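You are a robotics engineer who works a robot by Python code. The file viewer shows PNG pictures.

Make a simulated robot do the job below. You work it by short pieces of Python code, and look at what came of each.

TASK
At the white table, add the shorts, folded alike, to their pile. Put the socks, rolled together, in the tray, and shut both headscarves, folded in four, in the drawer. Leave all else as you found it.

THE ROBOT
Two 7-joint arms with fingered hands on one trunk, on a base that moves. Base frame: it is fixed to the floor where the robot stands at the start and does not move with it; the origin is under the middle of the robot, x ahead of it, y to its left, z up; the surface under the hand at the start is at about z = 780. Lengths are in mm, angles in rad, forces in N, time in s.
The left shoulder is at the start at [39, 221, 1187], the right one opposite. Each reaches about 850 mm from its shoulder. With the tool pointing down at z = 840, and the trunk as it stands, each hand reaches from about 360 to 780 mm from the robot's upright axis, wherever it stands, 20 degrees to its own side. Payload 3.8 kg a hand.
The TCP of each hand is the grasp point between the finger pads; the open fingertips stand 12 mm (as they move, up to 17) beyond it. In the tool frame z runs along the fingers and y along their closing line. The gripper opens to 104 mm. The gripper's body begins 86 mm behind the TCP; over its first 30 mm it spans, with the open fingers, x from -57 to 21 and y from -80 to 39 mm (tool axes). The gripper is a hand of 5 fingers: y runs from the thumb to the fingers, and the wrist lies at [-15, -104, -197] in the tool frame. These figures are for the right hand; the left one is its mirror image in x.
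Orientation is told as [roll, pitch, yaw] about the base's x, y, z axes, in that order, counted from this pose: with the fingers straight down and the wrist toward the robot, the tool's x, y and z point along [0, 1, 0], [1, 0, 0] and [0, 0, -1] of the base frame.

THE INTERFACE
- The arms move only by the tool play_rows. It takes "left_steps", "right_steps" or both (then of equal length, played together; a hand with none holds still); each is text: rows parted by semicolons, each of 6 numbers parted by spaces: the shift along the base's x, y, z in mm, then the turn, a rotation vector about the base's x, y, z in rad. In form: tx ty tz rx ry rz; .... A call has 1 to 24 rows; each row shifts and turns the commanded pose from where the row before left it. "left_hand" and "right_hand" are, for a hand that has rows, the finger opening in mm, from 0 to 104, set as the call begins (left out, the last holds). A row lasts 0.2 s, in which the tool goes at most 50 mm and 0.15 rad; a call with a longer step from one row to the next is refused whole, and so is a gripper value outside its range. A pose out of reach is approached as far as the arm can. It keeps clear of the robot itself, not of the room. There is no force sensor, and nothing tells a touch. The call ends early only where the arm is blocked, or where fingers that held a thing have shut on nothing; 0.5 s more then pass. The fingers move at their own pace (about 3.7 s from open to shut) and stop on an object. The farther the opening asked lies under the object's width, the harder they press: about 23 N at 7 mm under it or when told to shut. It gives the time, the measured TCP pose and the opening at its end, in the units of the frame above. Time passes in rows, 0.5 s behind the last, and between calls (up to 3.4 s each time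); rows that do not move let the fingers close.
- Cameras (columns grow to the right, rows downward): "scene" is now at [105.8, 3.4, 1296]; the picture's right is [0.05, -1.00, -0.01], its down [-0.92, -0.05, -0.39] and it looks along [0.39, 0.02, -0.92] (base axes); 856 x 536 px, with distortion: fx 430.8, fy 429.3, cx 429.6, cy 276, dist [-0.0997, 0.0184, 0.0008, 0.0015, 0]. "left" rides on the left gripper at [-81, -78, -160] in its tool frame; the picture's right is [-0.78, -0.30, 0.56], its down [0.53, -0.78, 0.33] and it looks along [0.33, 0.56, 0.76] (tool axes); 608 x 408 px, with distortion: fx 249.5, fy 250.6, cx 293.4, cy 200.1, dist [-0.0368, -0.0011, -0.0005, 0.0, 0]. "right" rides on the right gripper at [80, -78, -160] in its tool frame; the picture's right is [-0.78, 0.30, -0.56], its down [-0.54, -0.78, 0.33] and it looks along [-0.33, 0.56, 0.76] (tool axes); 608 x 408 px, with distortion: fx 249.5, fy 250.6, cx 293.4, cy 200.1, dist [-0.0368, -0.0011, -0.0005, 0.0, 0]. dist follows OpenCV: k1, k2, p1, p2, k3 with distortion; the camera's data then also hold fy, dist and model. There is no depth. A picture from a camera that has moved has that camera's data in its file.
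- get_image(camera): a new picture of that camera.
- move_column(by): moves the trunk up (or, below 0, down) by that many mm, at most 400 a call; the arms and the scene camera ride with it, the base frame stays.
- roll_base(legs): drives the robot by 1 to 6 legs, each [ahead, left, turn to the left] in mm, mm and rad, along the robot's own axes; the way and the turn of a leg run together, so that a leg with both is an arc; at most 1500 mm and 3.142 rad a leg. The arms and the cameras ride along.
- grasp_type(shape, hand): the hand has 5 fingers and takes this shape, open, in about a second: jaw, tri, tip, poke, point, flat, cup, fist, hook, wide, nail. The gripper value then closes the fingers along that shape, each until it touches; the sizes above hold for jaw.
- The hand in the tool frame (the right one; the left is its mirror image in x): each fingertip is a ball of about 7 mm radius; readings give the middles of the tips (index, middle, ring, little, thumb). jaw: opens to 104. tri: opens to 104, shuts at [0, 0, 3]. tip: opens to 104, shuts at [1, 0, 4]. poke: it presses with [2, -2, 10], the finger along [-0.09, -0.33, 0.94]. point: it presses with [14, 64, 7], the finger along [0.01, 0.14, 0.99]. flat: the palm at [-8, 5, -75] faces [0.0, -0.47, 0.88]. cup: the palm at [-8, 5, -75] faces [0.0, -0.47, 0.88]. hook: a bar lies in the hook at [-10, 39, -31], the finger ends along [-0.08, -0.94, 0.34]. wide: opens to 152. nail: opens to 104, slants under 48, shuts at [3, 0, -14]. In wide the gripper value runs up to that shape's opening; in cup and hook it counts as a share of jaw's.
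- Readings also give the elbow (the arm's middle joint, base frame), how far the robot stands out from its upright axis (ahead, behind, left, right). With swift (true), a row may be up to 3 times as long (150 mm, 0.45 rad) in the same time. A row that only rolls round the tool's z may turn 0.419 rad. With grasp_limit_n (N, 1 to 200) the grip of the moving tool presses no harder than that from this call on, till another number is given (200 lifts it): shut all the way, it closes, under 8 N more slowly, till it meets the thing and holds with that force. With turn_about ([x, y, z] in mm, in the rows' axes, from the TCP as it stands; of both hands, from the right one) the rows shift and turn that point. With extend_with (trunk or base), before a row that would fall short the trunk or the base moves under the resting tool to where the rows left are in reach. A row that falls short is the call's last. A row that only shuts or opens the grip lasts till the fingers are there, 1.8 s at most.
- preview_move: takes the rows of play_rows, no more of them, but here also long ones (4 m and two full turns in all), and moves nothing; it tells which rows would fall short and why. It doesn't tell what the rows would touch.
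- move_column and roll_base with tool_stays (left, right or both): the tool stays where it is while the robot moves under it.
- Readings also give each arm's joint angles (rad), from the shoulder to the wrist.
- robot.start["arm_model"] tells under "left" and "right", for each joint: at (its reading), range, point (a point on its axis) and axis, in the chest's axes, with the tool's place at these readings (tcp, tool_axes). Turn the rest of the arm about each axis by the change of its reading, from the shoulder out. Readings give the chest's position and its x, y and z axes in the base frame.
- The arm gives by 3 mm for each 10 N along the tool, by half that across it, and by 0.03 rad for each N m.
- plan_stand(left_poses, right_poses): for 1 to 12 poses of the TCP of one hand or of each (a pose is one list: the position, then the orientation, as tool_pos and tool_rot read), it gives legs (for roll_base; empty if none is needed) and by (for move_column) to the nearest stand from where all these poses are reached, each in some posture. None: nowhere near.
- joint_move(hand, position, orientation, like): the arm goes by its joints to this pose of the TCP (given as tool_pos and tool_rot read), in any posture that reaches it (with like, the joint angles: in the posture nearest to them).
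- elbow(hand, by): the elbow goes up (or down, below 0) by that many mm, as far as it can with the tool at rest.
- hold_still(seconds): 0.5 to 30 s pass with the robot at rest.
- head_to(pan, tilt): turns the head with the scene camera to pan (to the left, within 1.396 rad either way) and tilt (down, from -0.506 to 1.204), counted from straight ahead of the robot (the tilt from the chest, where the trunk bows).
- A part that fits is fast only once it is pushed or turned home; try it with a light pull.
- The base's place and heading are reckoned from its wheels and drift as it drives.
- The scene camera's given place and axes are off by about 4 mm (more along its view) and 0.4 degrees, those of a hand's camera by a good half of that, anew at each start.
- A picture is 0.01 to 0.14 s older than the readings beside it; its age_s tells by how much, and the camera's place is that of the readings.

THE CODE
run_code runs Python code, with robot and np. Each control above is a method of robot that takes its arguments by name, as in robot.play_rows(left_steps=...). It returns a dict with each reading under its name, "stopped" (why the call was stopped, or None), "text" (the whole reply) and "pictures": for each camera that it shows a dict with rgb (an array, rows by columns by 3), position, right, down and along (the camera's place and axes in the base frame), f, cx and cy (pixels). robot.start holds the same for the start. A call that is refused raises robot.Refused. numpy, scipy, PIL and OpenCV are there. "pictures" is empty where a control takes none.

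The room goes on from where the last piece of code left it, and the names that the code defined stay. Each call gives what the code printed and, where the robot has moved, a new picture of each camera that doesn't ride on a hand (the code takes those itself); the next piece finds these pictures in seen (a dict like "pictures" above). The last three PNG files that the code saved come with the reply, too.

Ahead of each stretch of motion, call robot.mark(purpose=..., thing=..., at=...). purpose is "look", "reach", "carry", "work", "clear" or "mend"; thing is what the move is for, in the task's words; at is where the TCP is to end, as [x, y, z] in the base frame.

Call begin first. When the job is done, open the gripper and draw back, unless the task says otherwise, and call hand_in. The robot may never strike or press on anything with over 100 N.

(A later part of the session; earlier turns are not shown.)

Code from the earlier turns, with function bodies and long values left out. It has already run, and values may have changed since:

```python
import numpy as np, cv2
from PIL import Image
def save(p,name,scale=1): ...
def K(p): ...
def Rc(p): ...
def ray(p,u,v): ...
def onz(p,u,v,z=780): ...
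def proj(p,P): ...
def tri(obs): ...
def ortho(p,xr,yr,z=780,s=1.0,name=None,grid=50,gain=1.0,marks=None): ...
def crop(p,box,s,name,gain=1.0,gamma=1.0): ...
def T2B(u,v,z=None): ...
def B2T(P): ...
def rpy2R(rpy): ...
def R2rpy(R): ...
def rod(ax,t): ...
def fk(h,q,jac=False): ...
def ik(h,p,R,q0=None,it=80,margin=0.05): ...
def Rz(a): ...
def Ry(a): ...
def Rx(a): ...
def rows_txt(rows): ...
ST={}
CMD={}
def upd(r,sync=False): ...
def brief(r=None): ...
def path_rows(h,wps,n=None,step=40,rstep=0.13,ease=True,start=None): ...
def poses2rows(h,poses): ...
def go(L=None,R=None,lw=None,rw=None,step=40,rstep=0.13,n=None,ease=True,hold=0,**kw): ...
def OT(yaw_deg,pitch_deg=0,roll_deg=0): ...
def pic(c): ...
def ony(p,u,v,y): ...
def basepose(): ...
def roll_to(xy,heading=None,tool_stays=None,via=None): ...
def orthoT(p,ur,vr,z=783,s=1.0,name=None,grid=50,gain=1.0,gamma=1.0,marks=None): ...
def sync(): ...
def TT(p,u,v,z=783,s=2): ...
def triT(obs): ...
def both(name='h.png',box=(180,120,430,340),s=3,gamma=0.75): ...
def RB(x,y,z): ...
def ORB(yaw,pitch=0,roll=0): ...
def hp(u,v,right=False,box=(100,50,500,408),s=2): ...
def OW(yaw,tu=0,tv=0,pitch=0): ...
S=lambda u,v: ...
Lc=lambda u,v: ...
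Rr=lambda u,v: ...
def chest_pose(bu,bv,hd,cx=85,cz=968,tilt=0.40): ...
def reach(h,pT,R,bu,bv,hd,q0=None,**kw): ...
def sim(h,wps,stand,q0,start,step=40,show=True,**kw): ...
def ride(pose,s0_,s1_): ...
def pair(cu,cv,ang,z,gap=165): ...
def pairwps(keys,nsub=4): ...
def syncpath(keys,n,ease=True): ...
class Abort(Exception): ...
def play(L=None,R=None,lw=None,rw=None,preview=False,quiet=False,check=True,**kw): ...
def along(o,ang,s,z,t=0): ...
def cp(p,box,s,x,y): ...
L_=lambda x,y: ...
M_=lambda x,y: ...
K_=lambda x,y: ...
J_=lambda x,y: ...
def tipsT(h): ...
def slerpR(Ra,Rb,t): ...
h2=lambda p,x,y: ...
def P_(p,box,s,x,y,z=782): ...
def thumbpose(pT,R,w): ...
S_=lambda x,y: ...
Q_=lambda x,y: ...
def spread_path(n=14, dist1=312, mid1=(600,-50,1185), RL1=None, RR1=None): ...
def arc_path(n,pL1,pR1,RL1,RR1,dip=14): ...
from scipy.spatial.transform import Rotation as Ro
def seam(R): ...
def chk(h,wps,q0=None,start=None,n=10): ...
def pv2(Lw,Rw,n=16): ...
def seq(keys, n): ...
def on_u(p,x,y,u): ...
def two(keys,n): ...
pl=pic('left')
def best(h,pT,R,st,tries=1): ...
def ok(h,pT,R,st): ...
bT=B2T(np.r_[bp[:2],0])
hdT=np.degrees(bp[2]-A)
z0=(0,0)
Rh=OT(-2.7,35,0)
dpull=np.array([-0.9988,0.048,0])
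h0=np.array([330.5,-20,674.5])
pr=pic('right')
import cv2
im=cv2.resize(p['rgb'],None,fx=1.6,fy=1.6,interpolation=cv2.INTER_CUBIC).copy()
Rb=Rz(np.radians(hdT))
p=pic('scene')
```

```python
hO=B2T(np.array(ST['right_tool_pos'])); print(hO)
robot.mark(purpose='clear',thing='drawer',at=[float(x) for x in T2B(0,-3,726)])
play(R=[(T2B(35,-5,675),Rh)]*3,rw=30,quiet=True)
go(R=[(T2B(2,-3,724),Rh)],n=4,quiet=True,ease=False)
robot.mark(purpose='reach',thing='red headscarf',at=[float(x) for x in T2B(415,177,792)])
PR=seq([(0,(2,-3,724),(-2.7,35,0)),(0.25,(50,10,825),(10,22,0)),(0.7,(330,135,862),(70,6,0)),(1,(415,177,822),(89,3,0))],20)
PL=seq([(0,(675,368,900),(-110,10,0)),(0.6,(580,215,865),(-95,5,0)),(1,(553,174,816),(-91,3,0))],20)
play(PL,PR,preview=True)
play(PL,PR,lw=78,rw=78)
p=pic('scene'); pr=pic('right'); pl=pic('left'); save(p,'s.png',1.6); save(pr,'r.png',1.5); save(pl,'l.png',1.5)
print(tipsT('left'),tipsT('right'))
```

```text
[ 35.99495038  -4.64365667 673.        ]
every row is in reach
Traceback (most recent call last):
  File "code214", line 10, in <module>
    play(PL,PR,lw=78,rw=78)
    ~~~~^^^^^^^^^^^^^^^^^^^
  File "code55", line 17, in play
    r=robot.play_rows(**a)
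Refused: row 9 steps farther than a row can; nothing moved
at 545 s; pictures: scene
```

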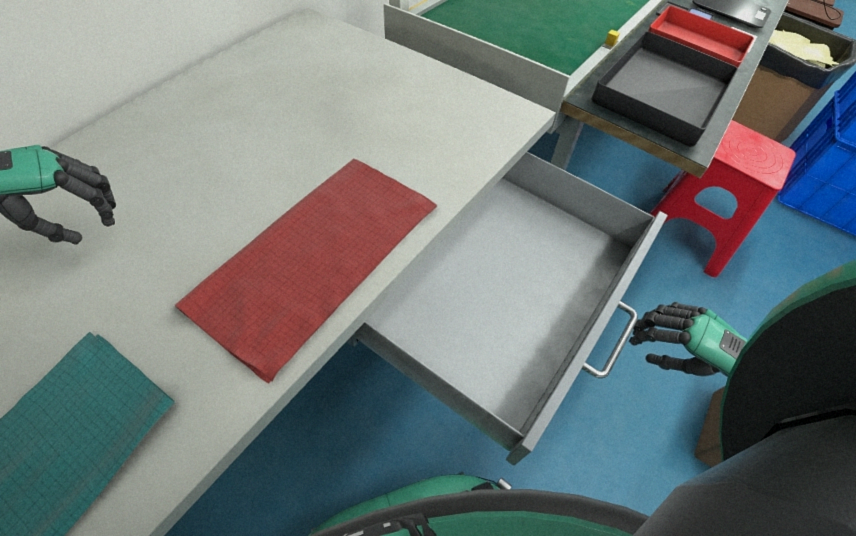

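```python
def maxstep(h,P):
    P=[CMD[h]]+list(P)
    return round(max(np.linalg.norm(a[0]-b[0]) for a,b in zip(P[1:],P[:-1])),1),round(max(np.linalg.norm(Ro.from_matrix(a[1]@b[1].T).as_rotvec()) for a,b in zip(P[1:],P[:-1])),3)
PR=seq([(0,(2,-3,724),(-2.7,35,0)),(0.25,(50,10,825),(18,24,0)),(0.7,(325,135,862),(64,8,0)),(1,(415,177,822),(89,3,0))],21)
PL=seq([(0,(675,368,900),(-110,10,0)),(0.6,(580,215,865),(-95,5,0)),(1,(553,174,816),(-91,3,0))],21)
print(maxstep('left',PL),maxstep('right',PR))
play(PL,PR,lw=78,rw=78)
p=pic('scene'); pr=pic('right'); pl=pic('left'); save(p,'s.png',1.6); save(pr,'r.png',1.5); save(pl,'l.png',1.5)
print(tipsT('left'),tipsT('right'))
```

```text
(np.float64(17.0), np.float64(0.026)) (np.float64(46.4), np.float64(0.111))
left pos [507.5 280.4 816.1] T [553.1 174.  816.1] rot [0.002, -0.051, -1.389] w 77.7 err [0.1 0.  0.1] elbow [360.0, 689.0, 1062.0]
right pos [371.9 256.1 821.7] T [415.4 177.1 821.7] rot [0.0, -0.051, 1.752] w 78.8 err [ 0.3  0.2 -0.3] elbow [78.9, 113.0, 1006.1]
t 551.5 base [-29.9, 491.1, -0.422] chest [-32.1, 493.4, 1189.7] stopped None
[[545.8 128.3 814.2]
 [563.1 127.1 814.2]
 [580.  128.  818.9]
 [595.6 126.3 832.4]
 [553.7 220.8 810.8]] [[410.4 223.8 820. ]
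 [426.9 222.9 820.3]
 [442.5 223.1 824.2]
 [459.6 223.4 837.9]
 [414.3 130.9 817.2]]
at 552 s; pictures: scene, s.png, r.png, l.png
```

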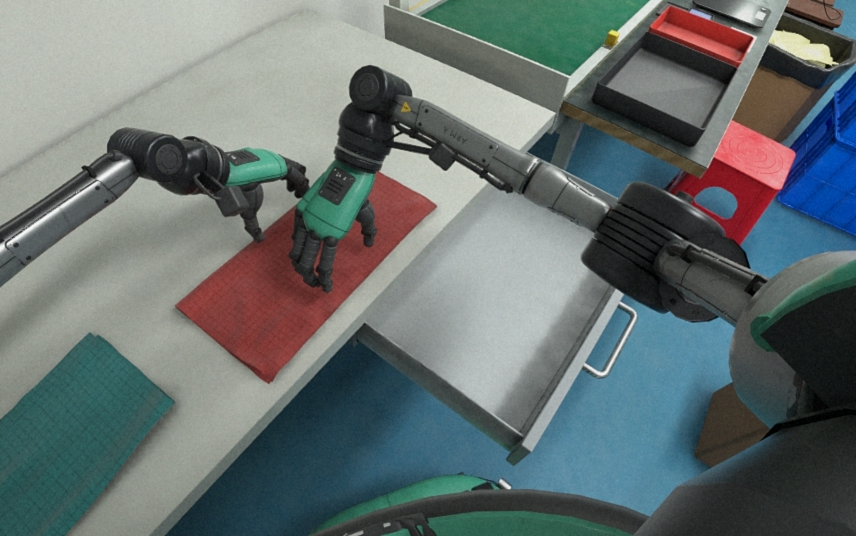

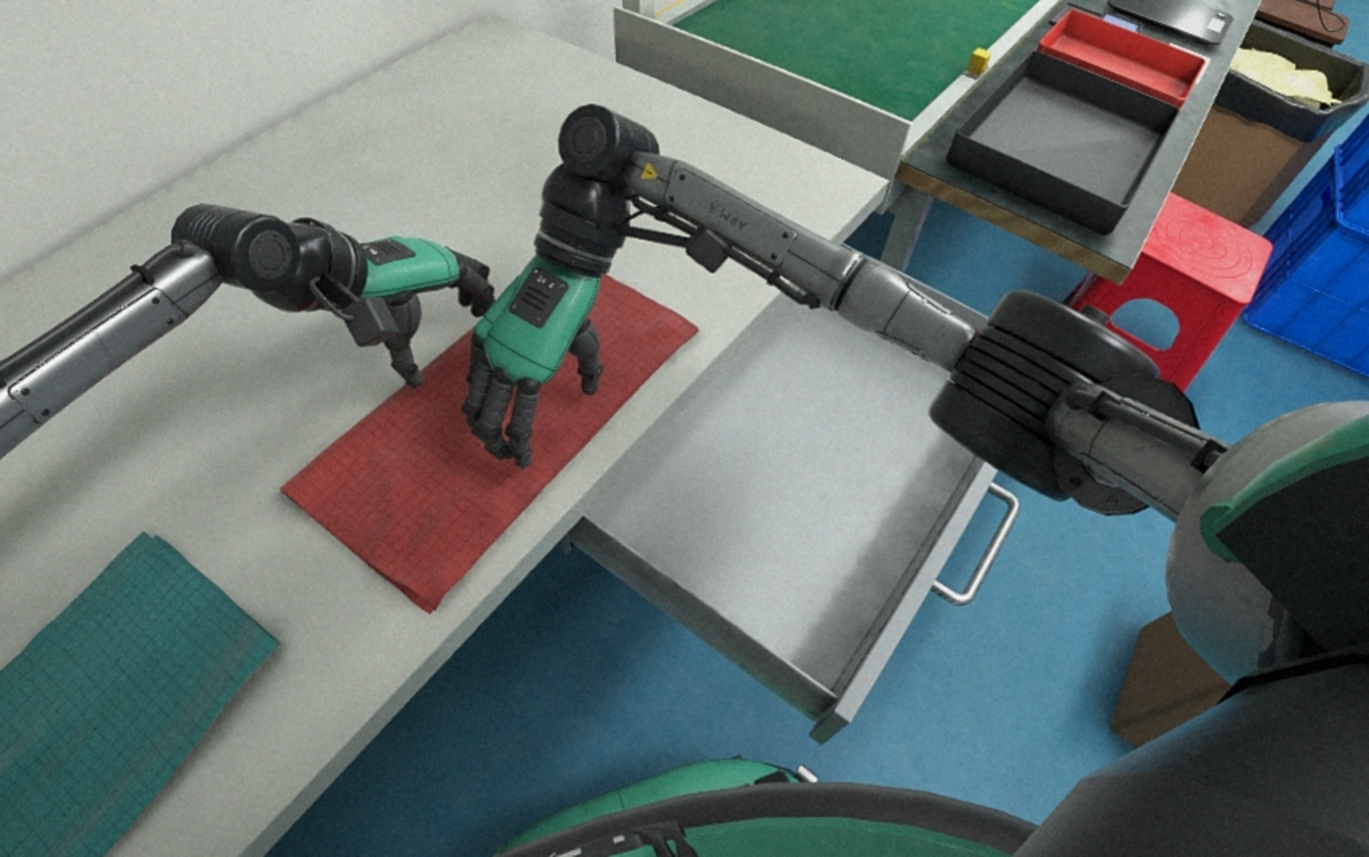

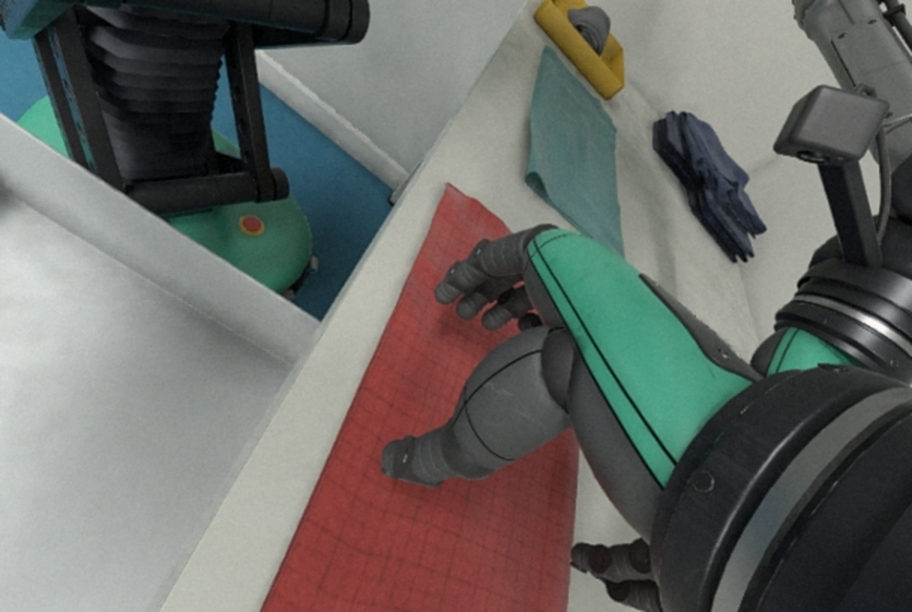

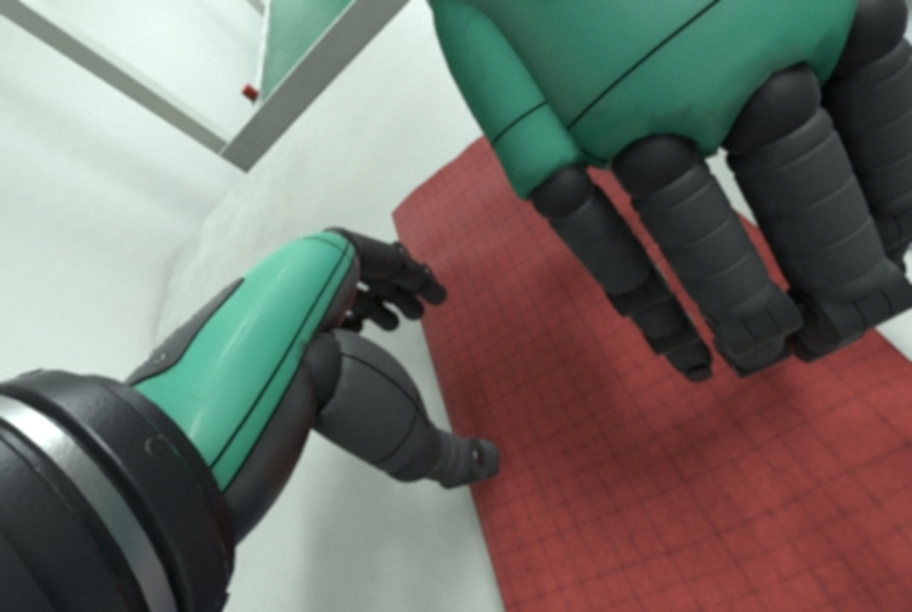

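```python
orthoT(pr,(340,650),(-80,430),786,2,'o1.png',50,1.2,0.9)
orthoT(pl,(340,650),(-80,430),779,2,'o2.png',50,1.2,0.9)
```

```text
at 552 s; pictures: o1.png, o2.png
```

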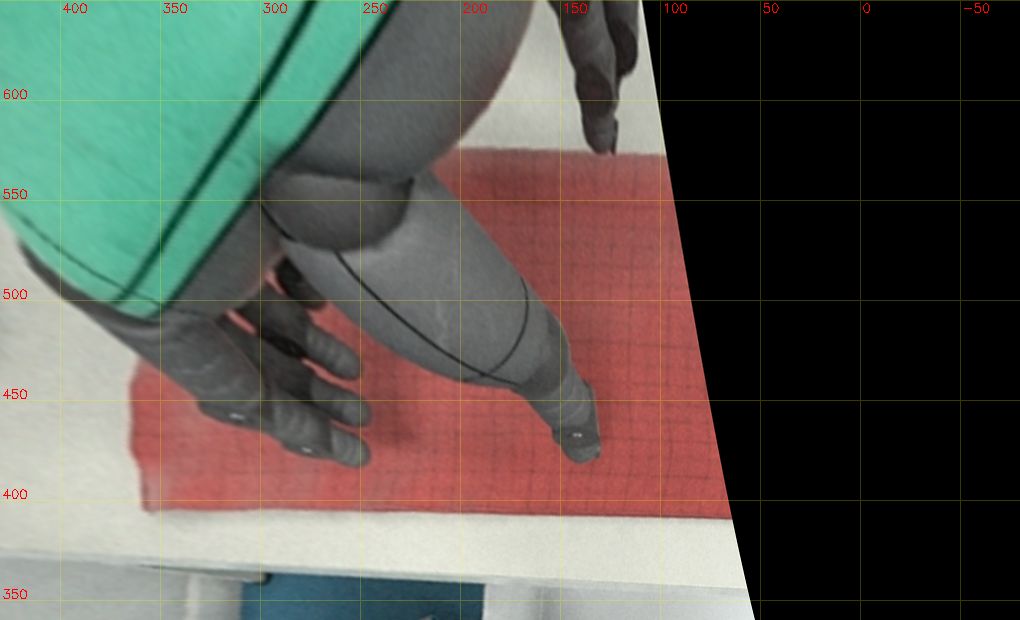

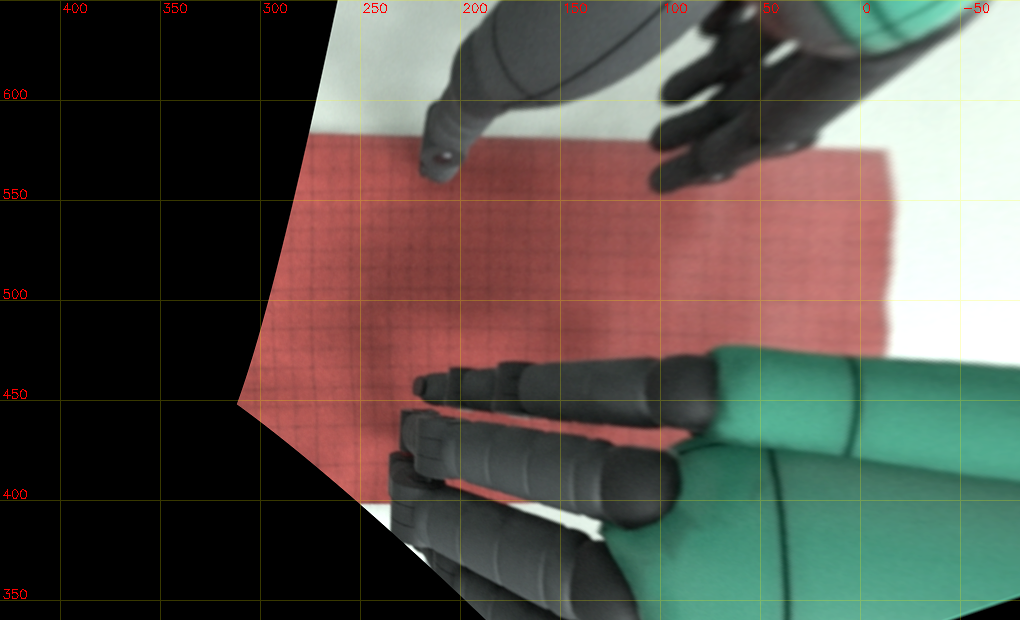

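```python
pL=np.array([553,174,786.]); pR=np.array([415,177,793.])
go(L=[(T2B(*pL),OT(-91,1.5,0))],R=[(T2B(*pR),OT(89,2,0))],n=4)
print(tipsT('left'),tipsT('right'))
```

```text
left pos [506.7 280.1 788.3] T [552.2 173.9 788.3] rot [0.004, -0.019, -1.39] w 77.7 err [-0.7 -0.3  2.3] elbow [355.9, 674.9, 1052.9]
right pos [371.8 256.8 795. ] T [415.4 177.8 795. ] rot [0.0, -0.032, 1.754] w 78.8 err [0.2 0.9 2. ] elbow [80.1, 118.7, 1002.0]
t 552.8 base [-30.0, 491.1, -0.422] chest [-32.8, 493.9, 1190.1] stopped None
[[544.9 128.2 784.9]
 [562.3 127.1 784.9]
 [579.1 127.7 789.7]
 [594.7 125.6 803.2]
 [554.  221.3 784.6]] [[410.4 224.4 792.4]
 [426.9 223.6 792.8]
 [442.5 223.9 796.6]
 [459.6 224.5 810.3]
 [414.1 130.2 790.6]]
at 553 s; pictures: scene
```

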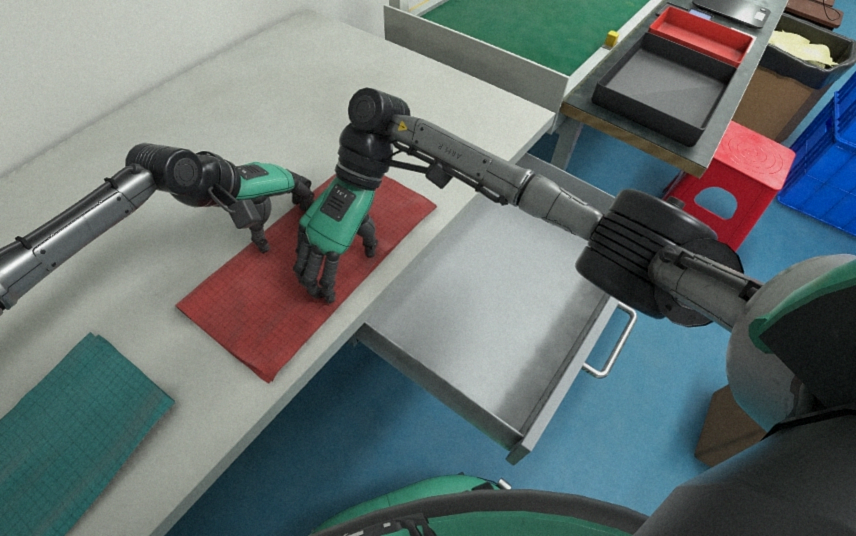

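```python
robot.mark(purpose='work',thing='red headscarf',at=[float(x) for x in T2B(415,177,792)])
pL[2]=784; pR[2]=791
play([(T2B(*pL),OT(-91,1.7,0))],[(T2B(*pR),OT(89,1.5,0))],quiet=True); brief()
n=7
PL=[(T2B(*pL),OT(-91,1.7+1.3*(i+1)/n,0)) for i in range(n)]; PR=[(T2B(*pR),OT(89,1.5+1.3*(i+1)/n,0)) for i in range(n)]
play(PL,PR,lw=36,rw=36)
p=pic('scene'); pr=pic('right'); pl=pic('left'); crop(p,(150,130,470,410),3.5,'s.png',1.2,0.9); save(pr,'r.png',1.7); save(pl,'l.png',1.7)
print(tipsT('left'),tipsT('right'))
```

```text
left pos [507.1 278.7 789. ] T [552.4 172.4 789. ] rot [0.003, -0.024, -1.389] w 80.8 err [-0.3 -1.7  5. ] elbow [356.0, 675.0, 1051.8]
right pos [371.9 256.7 794.2] T [415.5 177.7 794.2] rot [-0.004, -0.019, 1.752] w 77.3 err [0.3 0.8 3.2] elbow [79.1, 118.1, 1002.1]
t 553.6 base [-29.9, 491.1, -0.422] chest [-33.1, 493.9, 1190.0] stopped None
left pos [506.6 279.1 788. ] T [552.  172.9 788. ] rot [0.003, -0.051, -1.393] w 26.9 err [-0.8 -1.3  4. ] elbow [354.0, 679.9, 1049.0]
right pos [371.7 257.  793.3] T [415.3 178.  793.3] rot [-0.004, -0.047, 1.752] w 16.8 err [0.1 1.1 2.3] elbow [79.0, 119.1, 1001.1]
t 555.5 base [-29.9, 491.2, -0.422] chest [-32.6, 493.9, 1190.0] stopped None
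[[545.1 153.6 784.8]
 [562.8 147.8 785.9]
 [578.3 154.4 789.2]
 [594.9 152.5 801.9]
 [551.  184.4 786.2]] [[410.5 188.5 790.7]
 [426.4 190.1 791. ]
 [442.6 185.3 793.5]
 [458.4 187.3 806.4]
 [415.  164.9 791.7]]
at 556 s; pictures: scene, s.png, r.png, l.png
```

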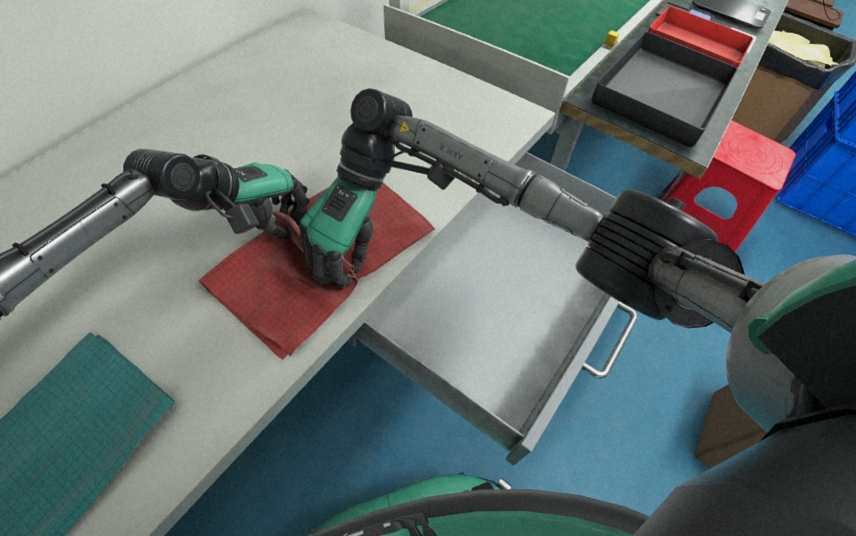

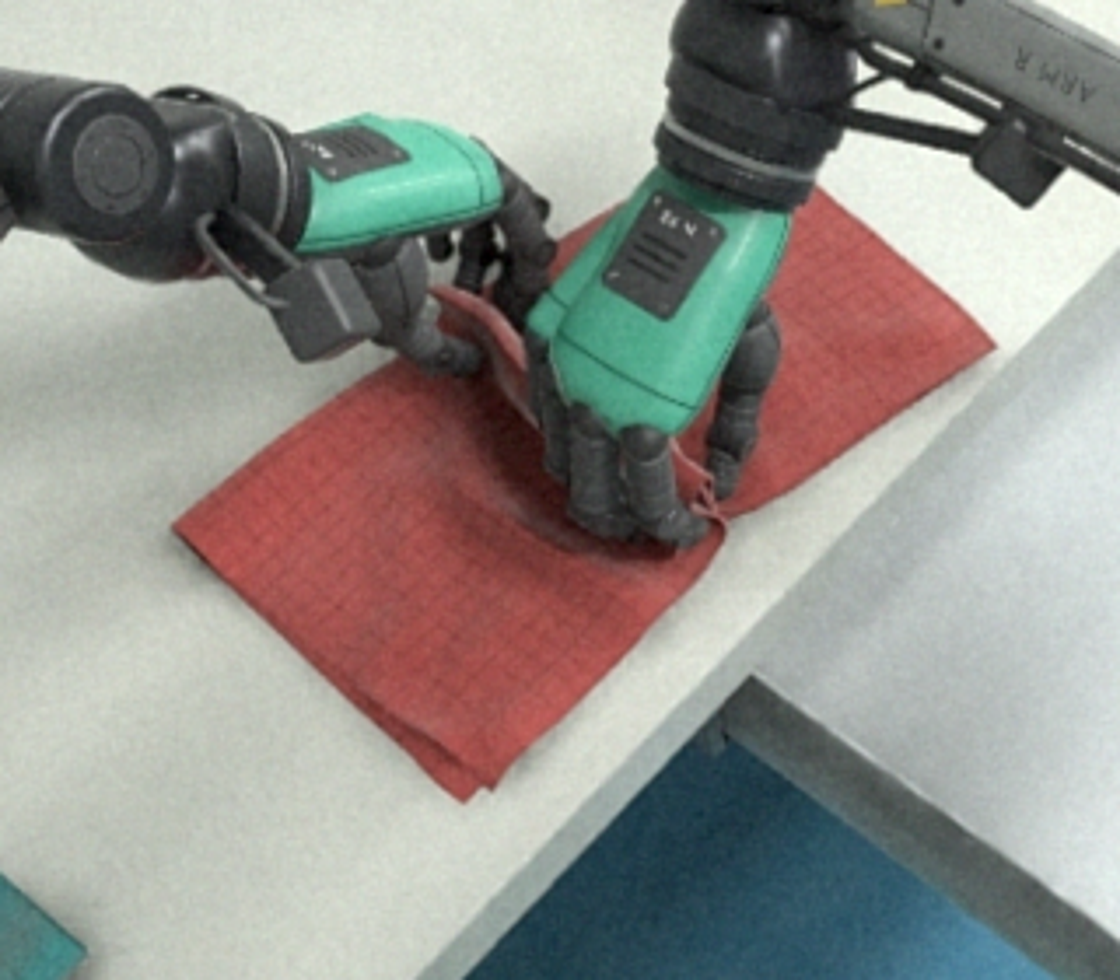

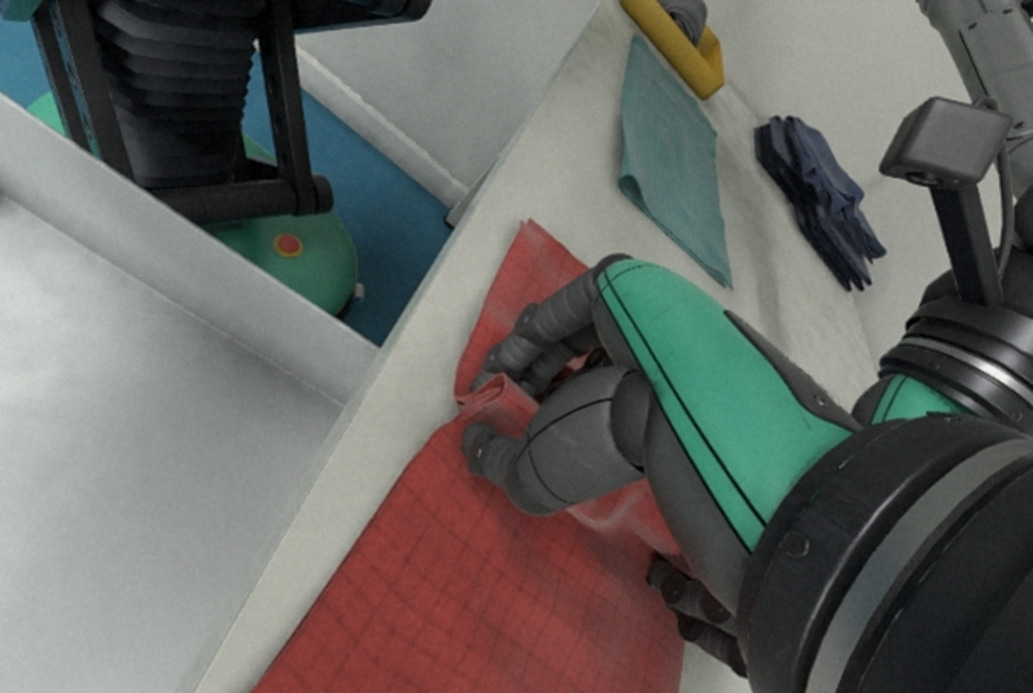

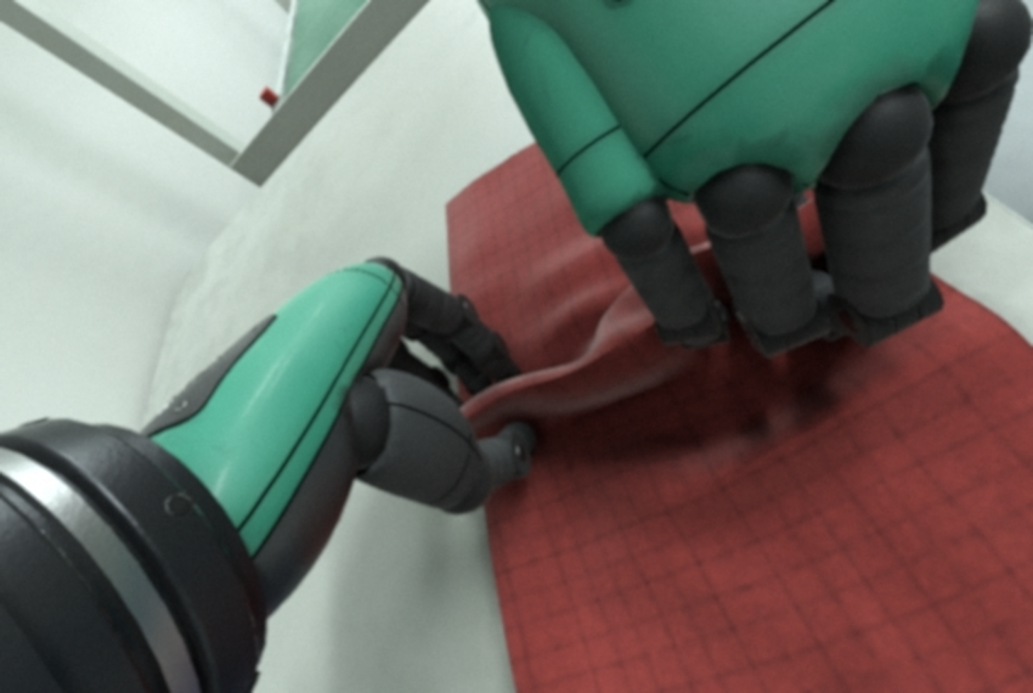

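```python
orthoT(p,(340,650),(-80,430),783,2.2,'o.png',50,1.2,0.9)
crop(pr,(230,180,360,300),8,'r.png',1.6,0.8)
```

```text
at 556 s; pictures: o.png, r.png
```

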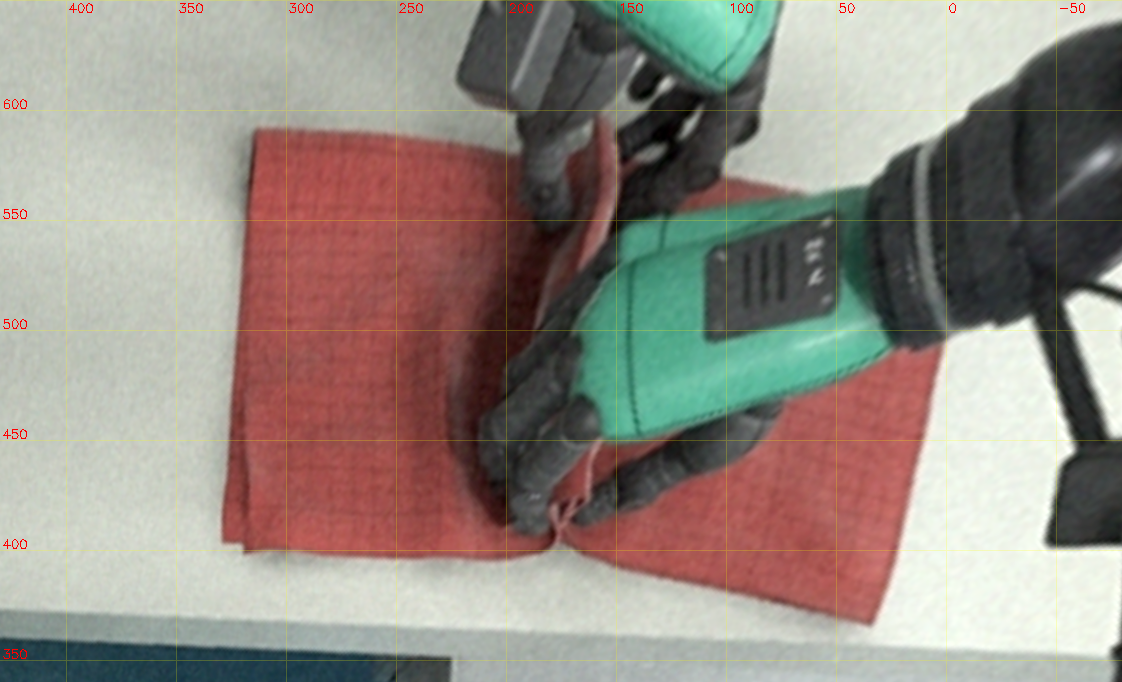

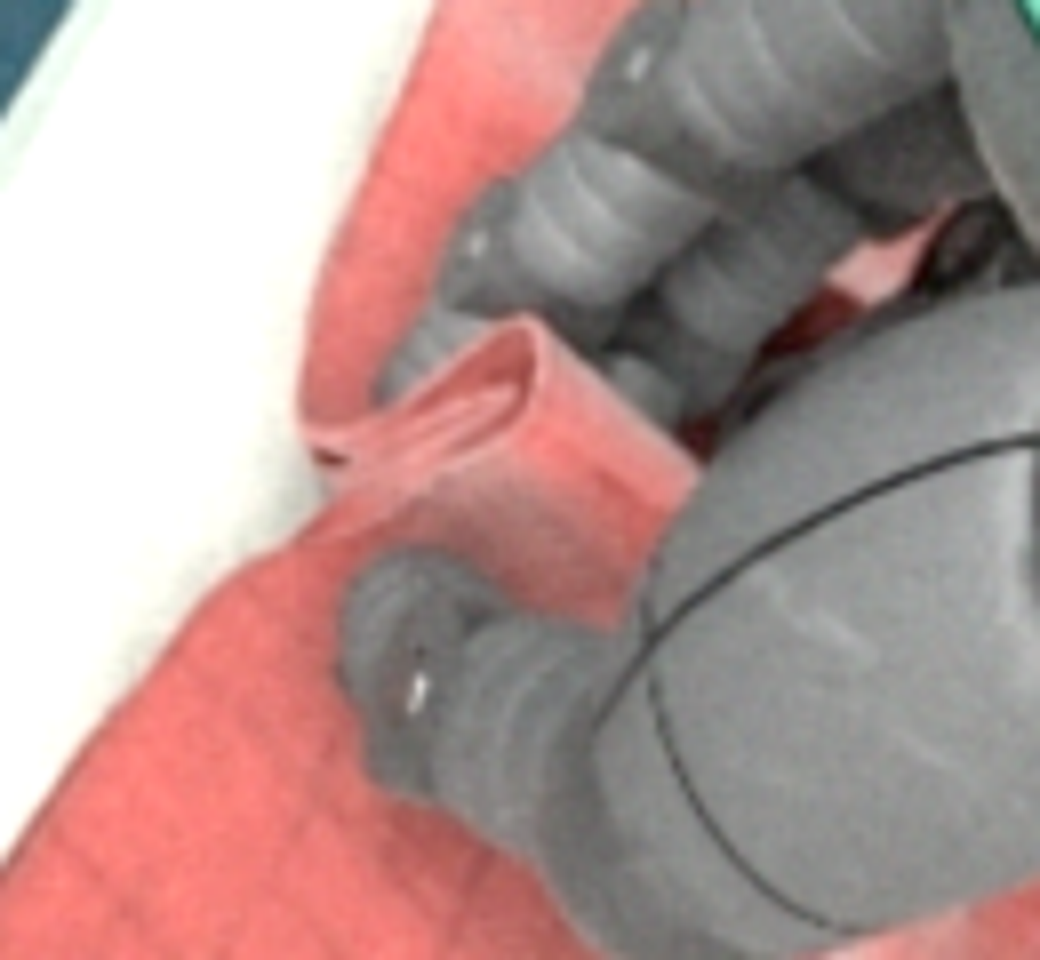

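```python
orthoT(pl,(340,650),(-80,430),779,2,'o2.png',50,1.2,0.9)
orthoT(pr,(340,650),(-80,430),786,2,'o1.png',50,1.2,0.9)
crop(pl,(230,150,430,330),5.5,'l.png',1.6,0.8)
```

```text
at 556 s; pictures: o2.png, o1.png, l.png
```

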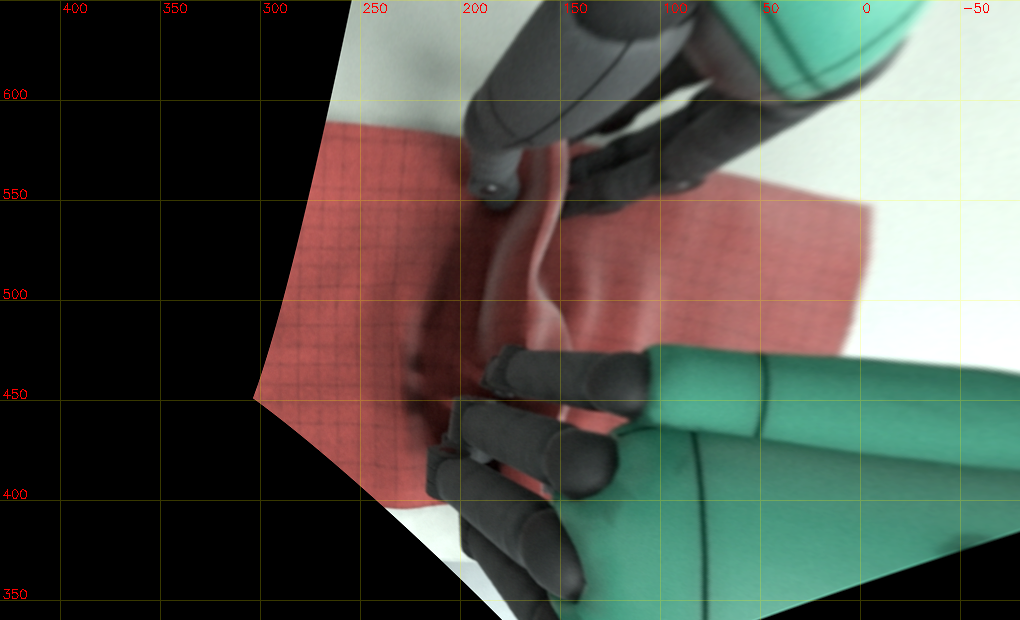

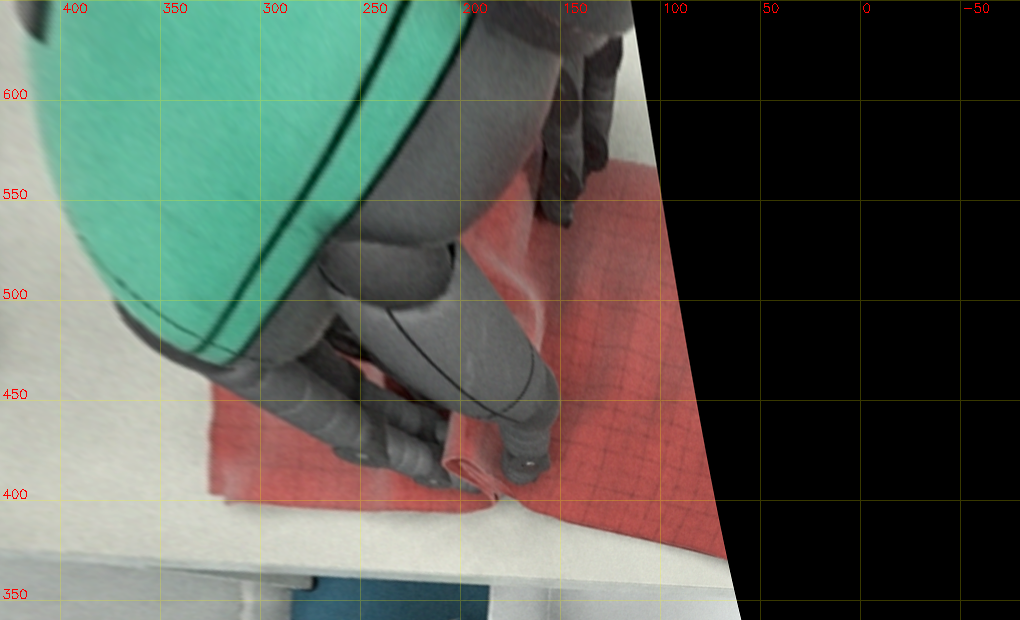

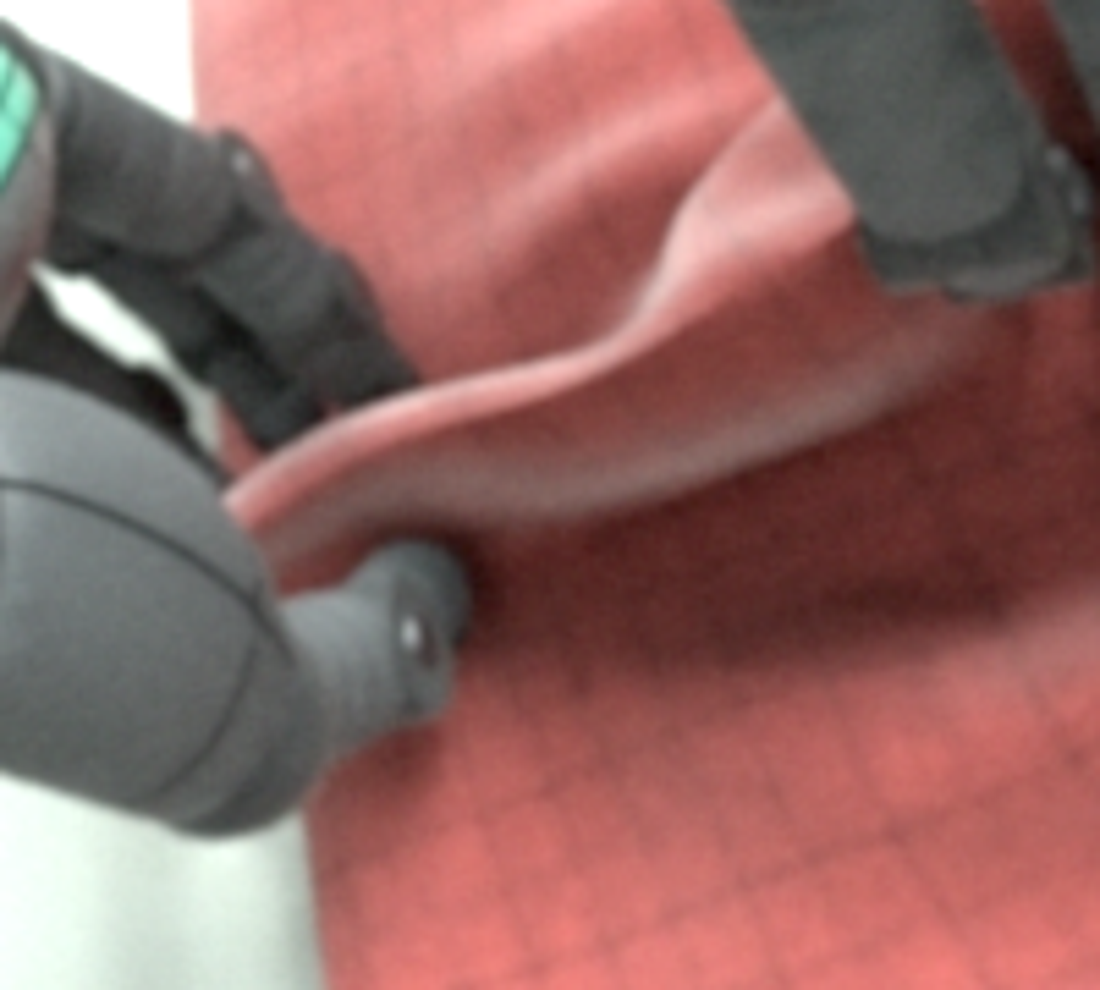

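```python
robot.mark(purpose='mend',thing='red headscarf',at=[float(x) for x in T2B(553,157,785)])
def Lp(v,z,pitch): return (T2B(553,v,z),OT(-91,pitch,0))
play([Lp(174,787.5,8),Lp(173,789.5,13)],quiet=True); print(tipsT('left'))
play([Lp(166,790.5,13),Lp(159,791.5,13),Lp(157,791.5,13)],lw=43); print(tipsT('left'))
p=pic('scene'); pl=pic('left')
orthoT(pl,(340,650),(-80,430),779,2,'o2.png',50,1.2,0.9)
orthoT(p,(340,650),(-80,430),783,2,'o.png',50,1.2,0.9)
```

```text
[[546.5 147.5 795.3]
 [563.7 146.8 796. ]
 [579.3 145.8 800.1]
 [596.  147.  811.3]
 [553.5 196.2 786.5]]
left pos [510.6 264.2 796.9] T [552.9 157.5 796.9] rot [0.005, -0.22, -1.391] w 48.6 err [-0.2  0.5  5.4] elbow [346.0, 691.9, 1036.0]
right pos [371.3 257.2 794.3] T [415.  178.3 794.3] rot [-0.004, -0.045, 1.754] w 10.8 err [-0.3  1.3  3.3] elbow [79.0, 119.1, 1001.1]
t 557.9 base [-30.0, 491.2, -0.422] chest [-33.4, 494.4, 1190.0] stopped None
[[546.4 129.3 799.3]
 [563.2 128.2 798.9]
 [579.1 129.7 802.8]
 [595.7 128.8 815.6]
 [553.7 191.7 785.8]]
at 558 s; pictures: scene, o2.png, o.png
```

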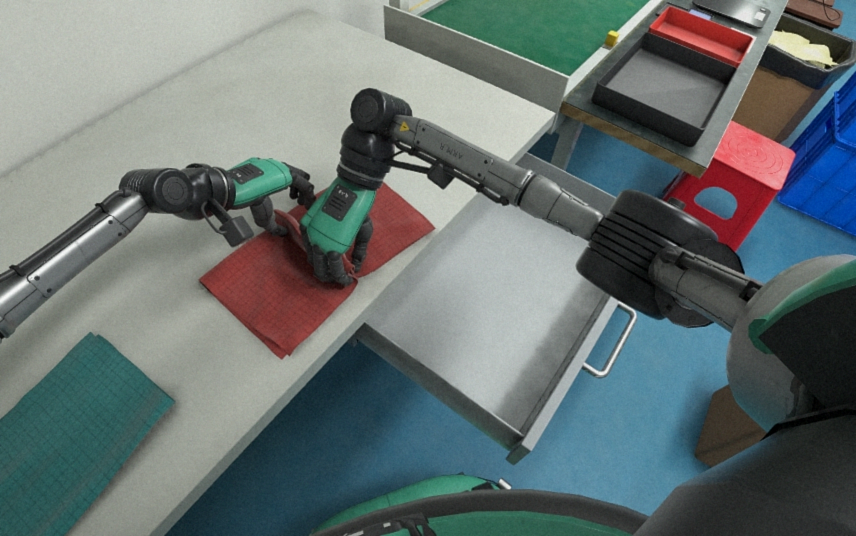

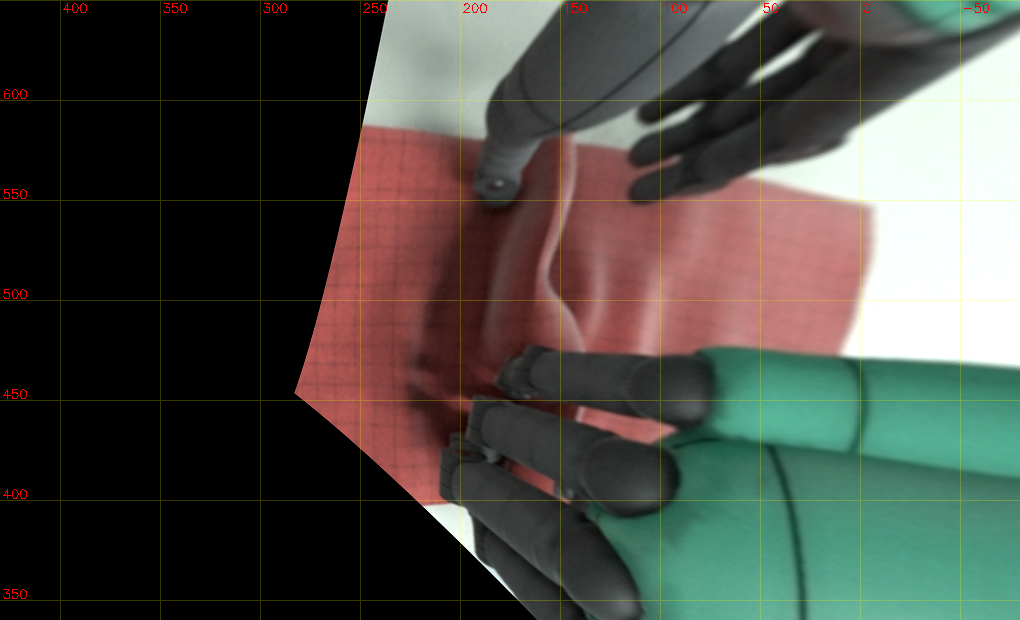

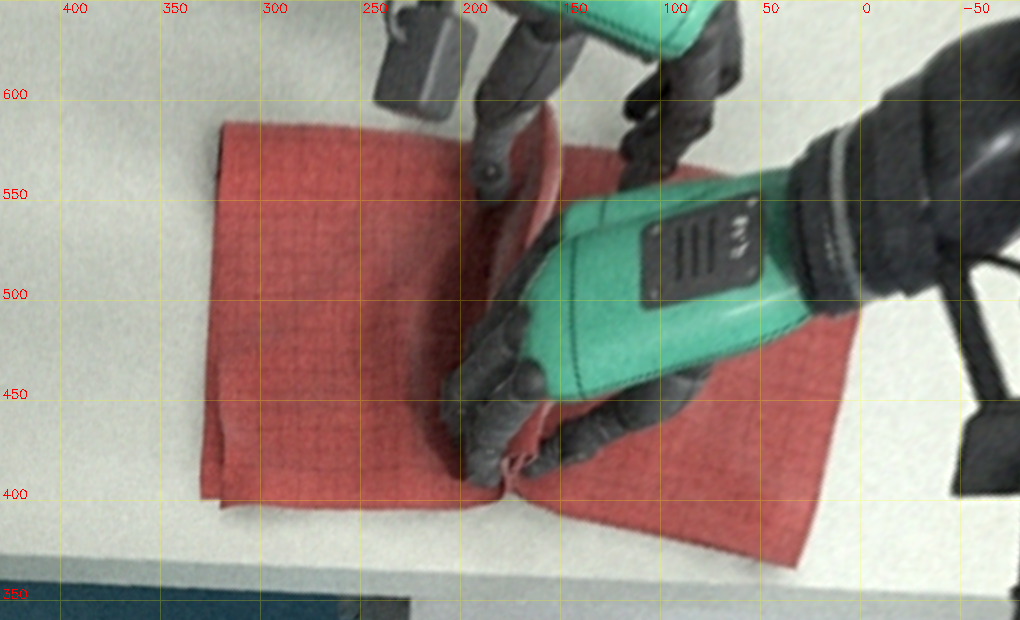

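```python
play([Lp(156,788,7),Lp(155.5,784.5,0)],quiet=True); print(tipsT('left'))
n=9
robot.mark(purpose='work',thing='red headscarf',at=[float(x) for x in T2B(553,173,785)])
PL=[Lp(155.5+17.5*min(1,(i+1)/8),784.5,0+2.5*(i+1)/n) for i in range(n)]
PR=[(T2B(415,177,791.5),OT(89,3,0))]*n
play(PL,PR,lw=0,rw=0); print(tipsT('left'),tipsT('right'))
p=pic('scene'); pl=pic('left'); pr=pic('right')
orthoT(pl,(340,650),(-80,430),779,2,'o2.png',50,1.2,0.9)
orthoT(p,(340,650),(-80,430),783,2,'o.png',50,1.2,0.9)
crop(pr,(230,180,360,300),7,'r.png',1.6,0.8)
```

```text
[[545.5 126.5 784.7]
 [562.4 125.5 784.2]
 [578.2 126.1 788.4]
 [594.7 122.4 800.8]
 [553.  183.8 785. ]]
left pos [506.8 276.8 789.9] T [551.7 170.6 789.9] rot [0.003, -0.044, -1.395] w 0.0 err [-0.8 -2.6  5.4] elbow [356.1, 677.1, 1053.1]
right pos [372.  256.7 795.1] T [415.6 177.7 795.1] rot [-0.001, -0.054, 1.754] w 0.0 err [0.4 0.8 3.6] elbow [80.0, 118.8, 1001.0]
t 561.7 base [-29.9, 491.1, -0.422] chest [-32.9, 493.5, 1189.5] stopped None
[[544.5 163.6 784.1]
 [562.9 165.5 785.5]
 [578.5 170.1 789.1]
 [594.4 169.3 802. ]
 [551.9 186.6 785.3]] [[407.6 183.1 791. ]
 [426.4 181.9 789.7]
 [443.3 177.6 794.7]
 [457.3 178.7 807.4]
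 [413.7 168.5 792. ]]
at 562 s; pictures: scene, o2.png, o.png, r.png
```

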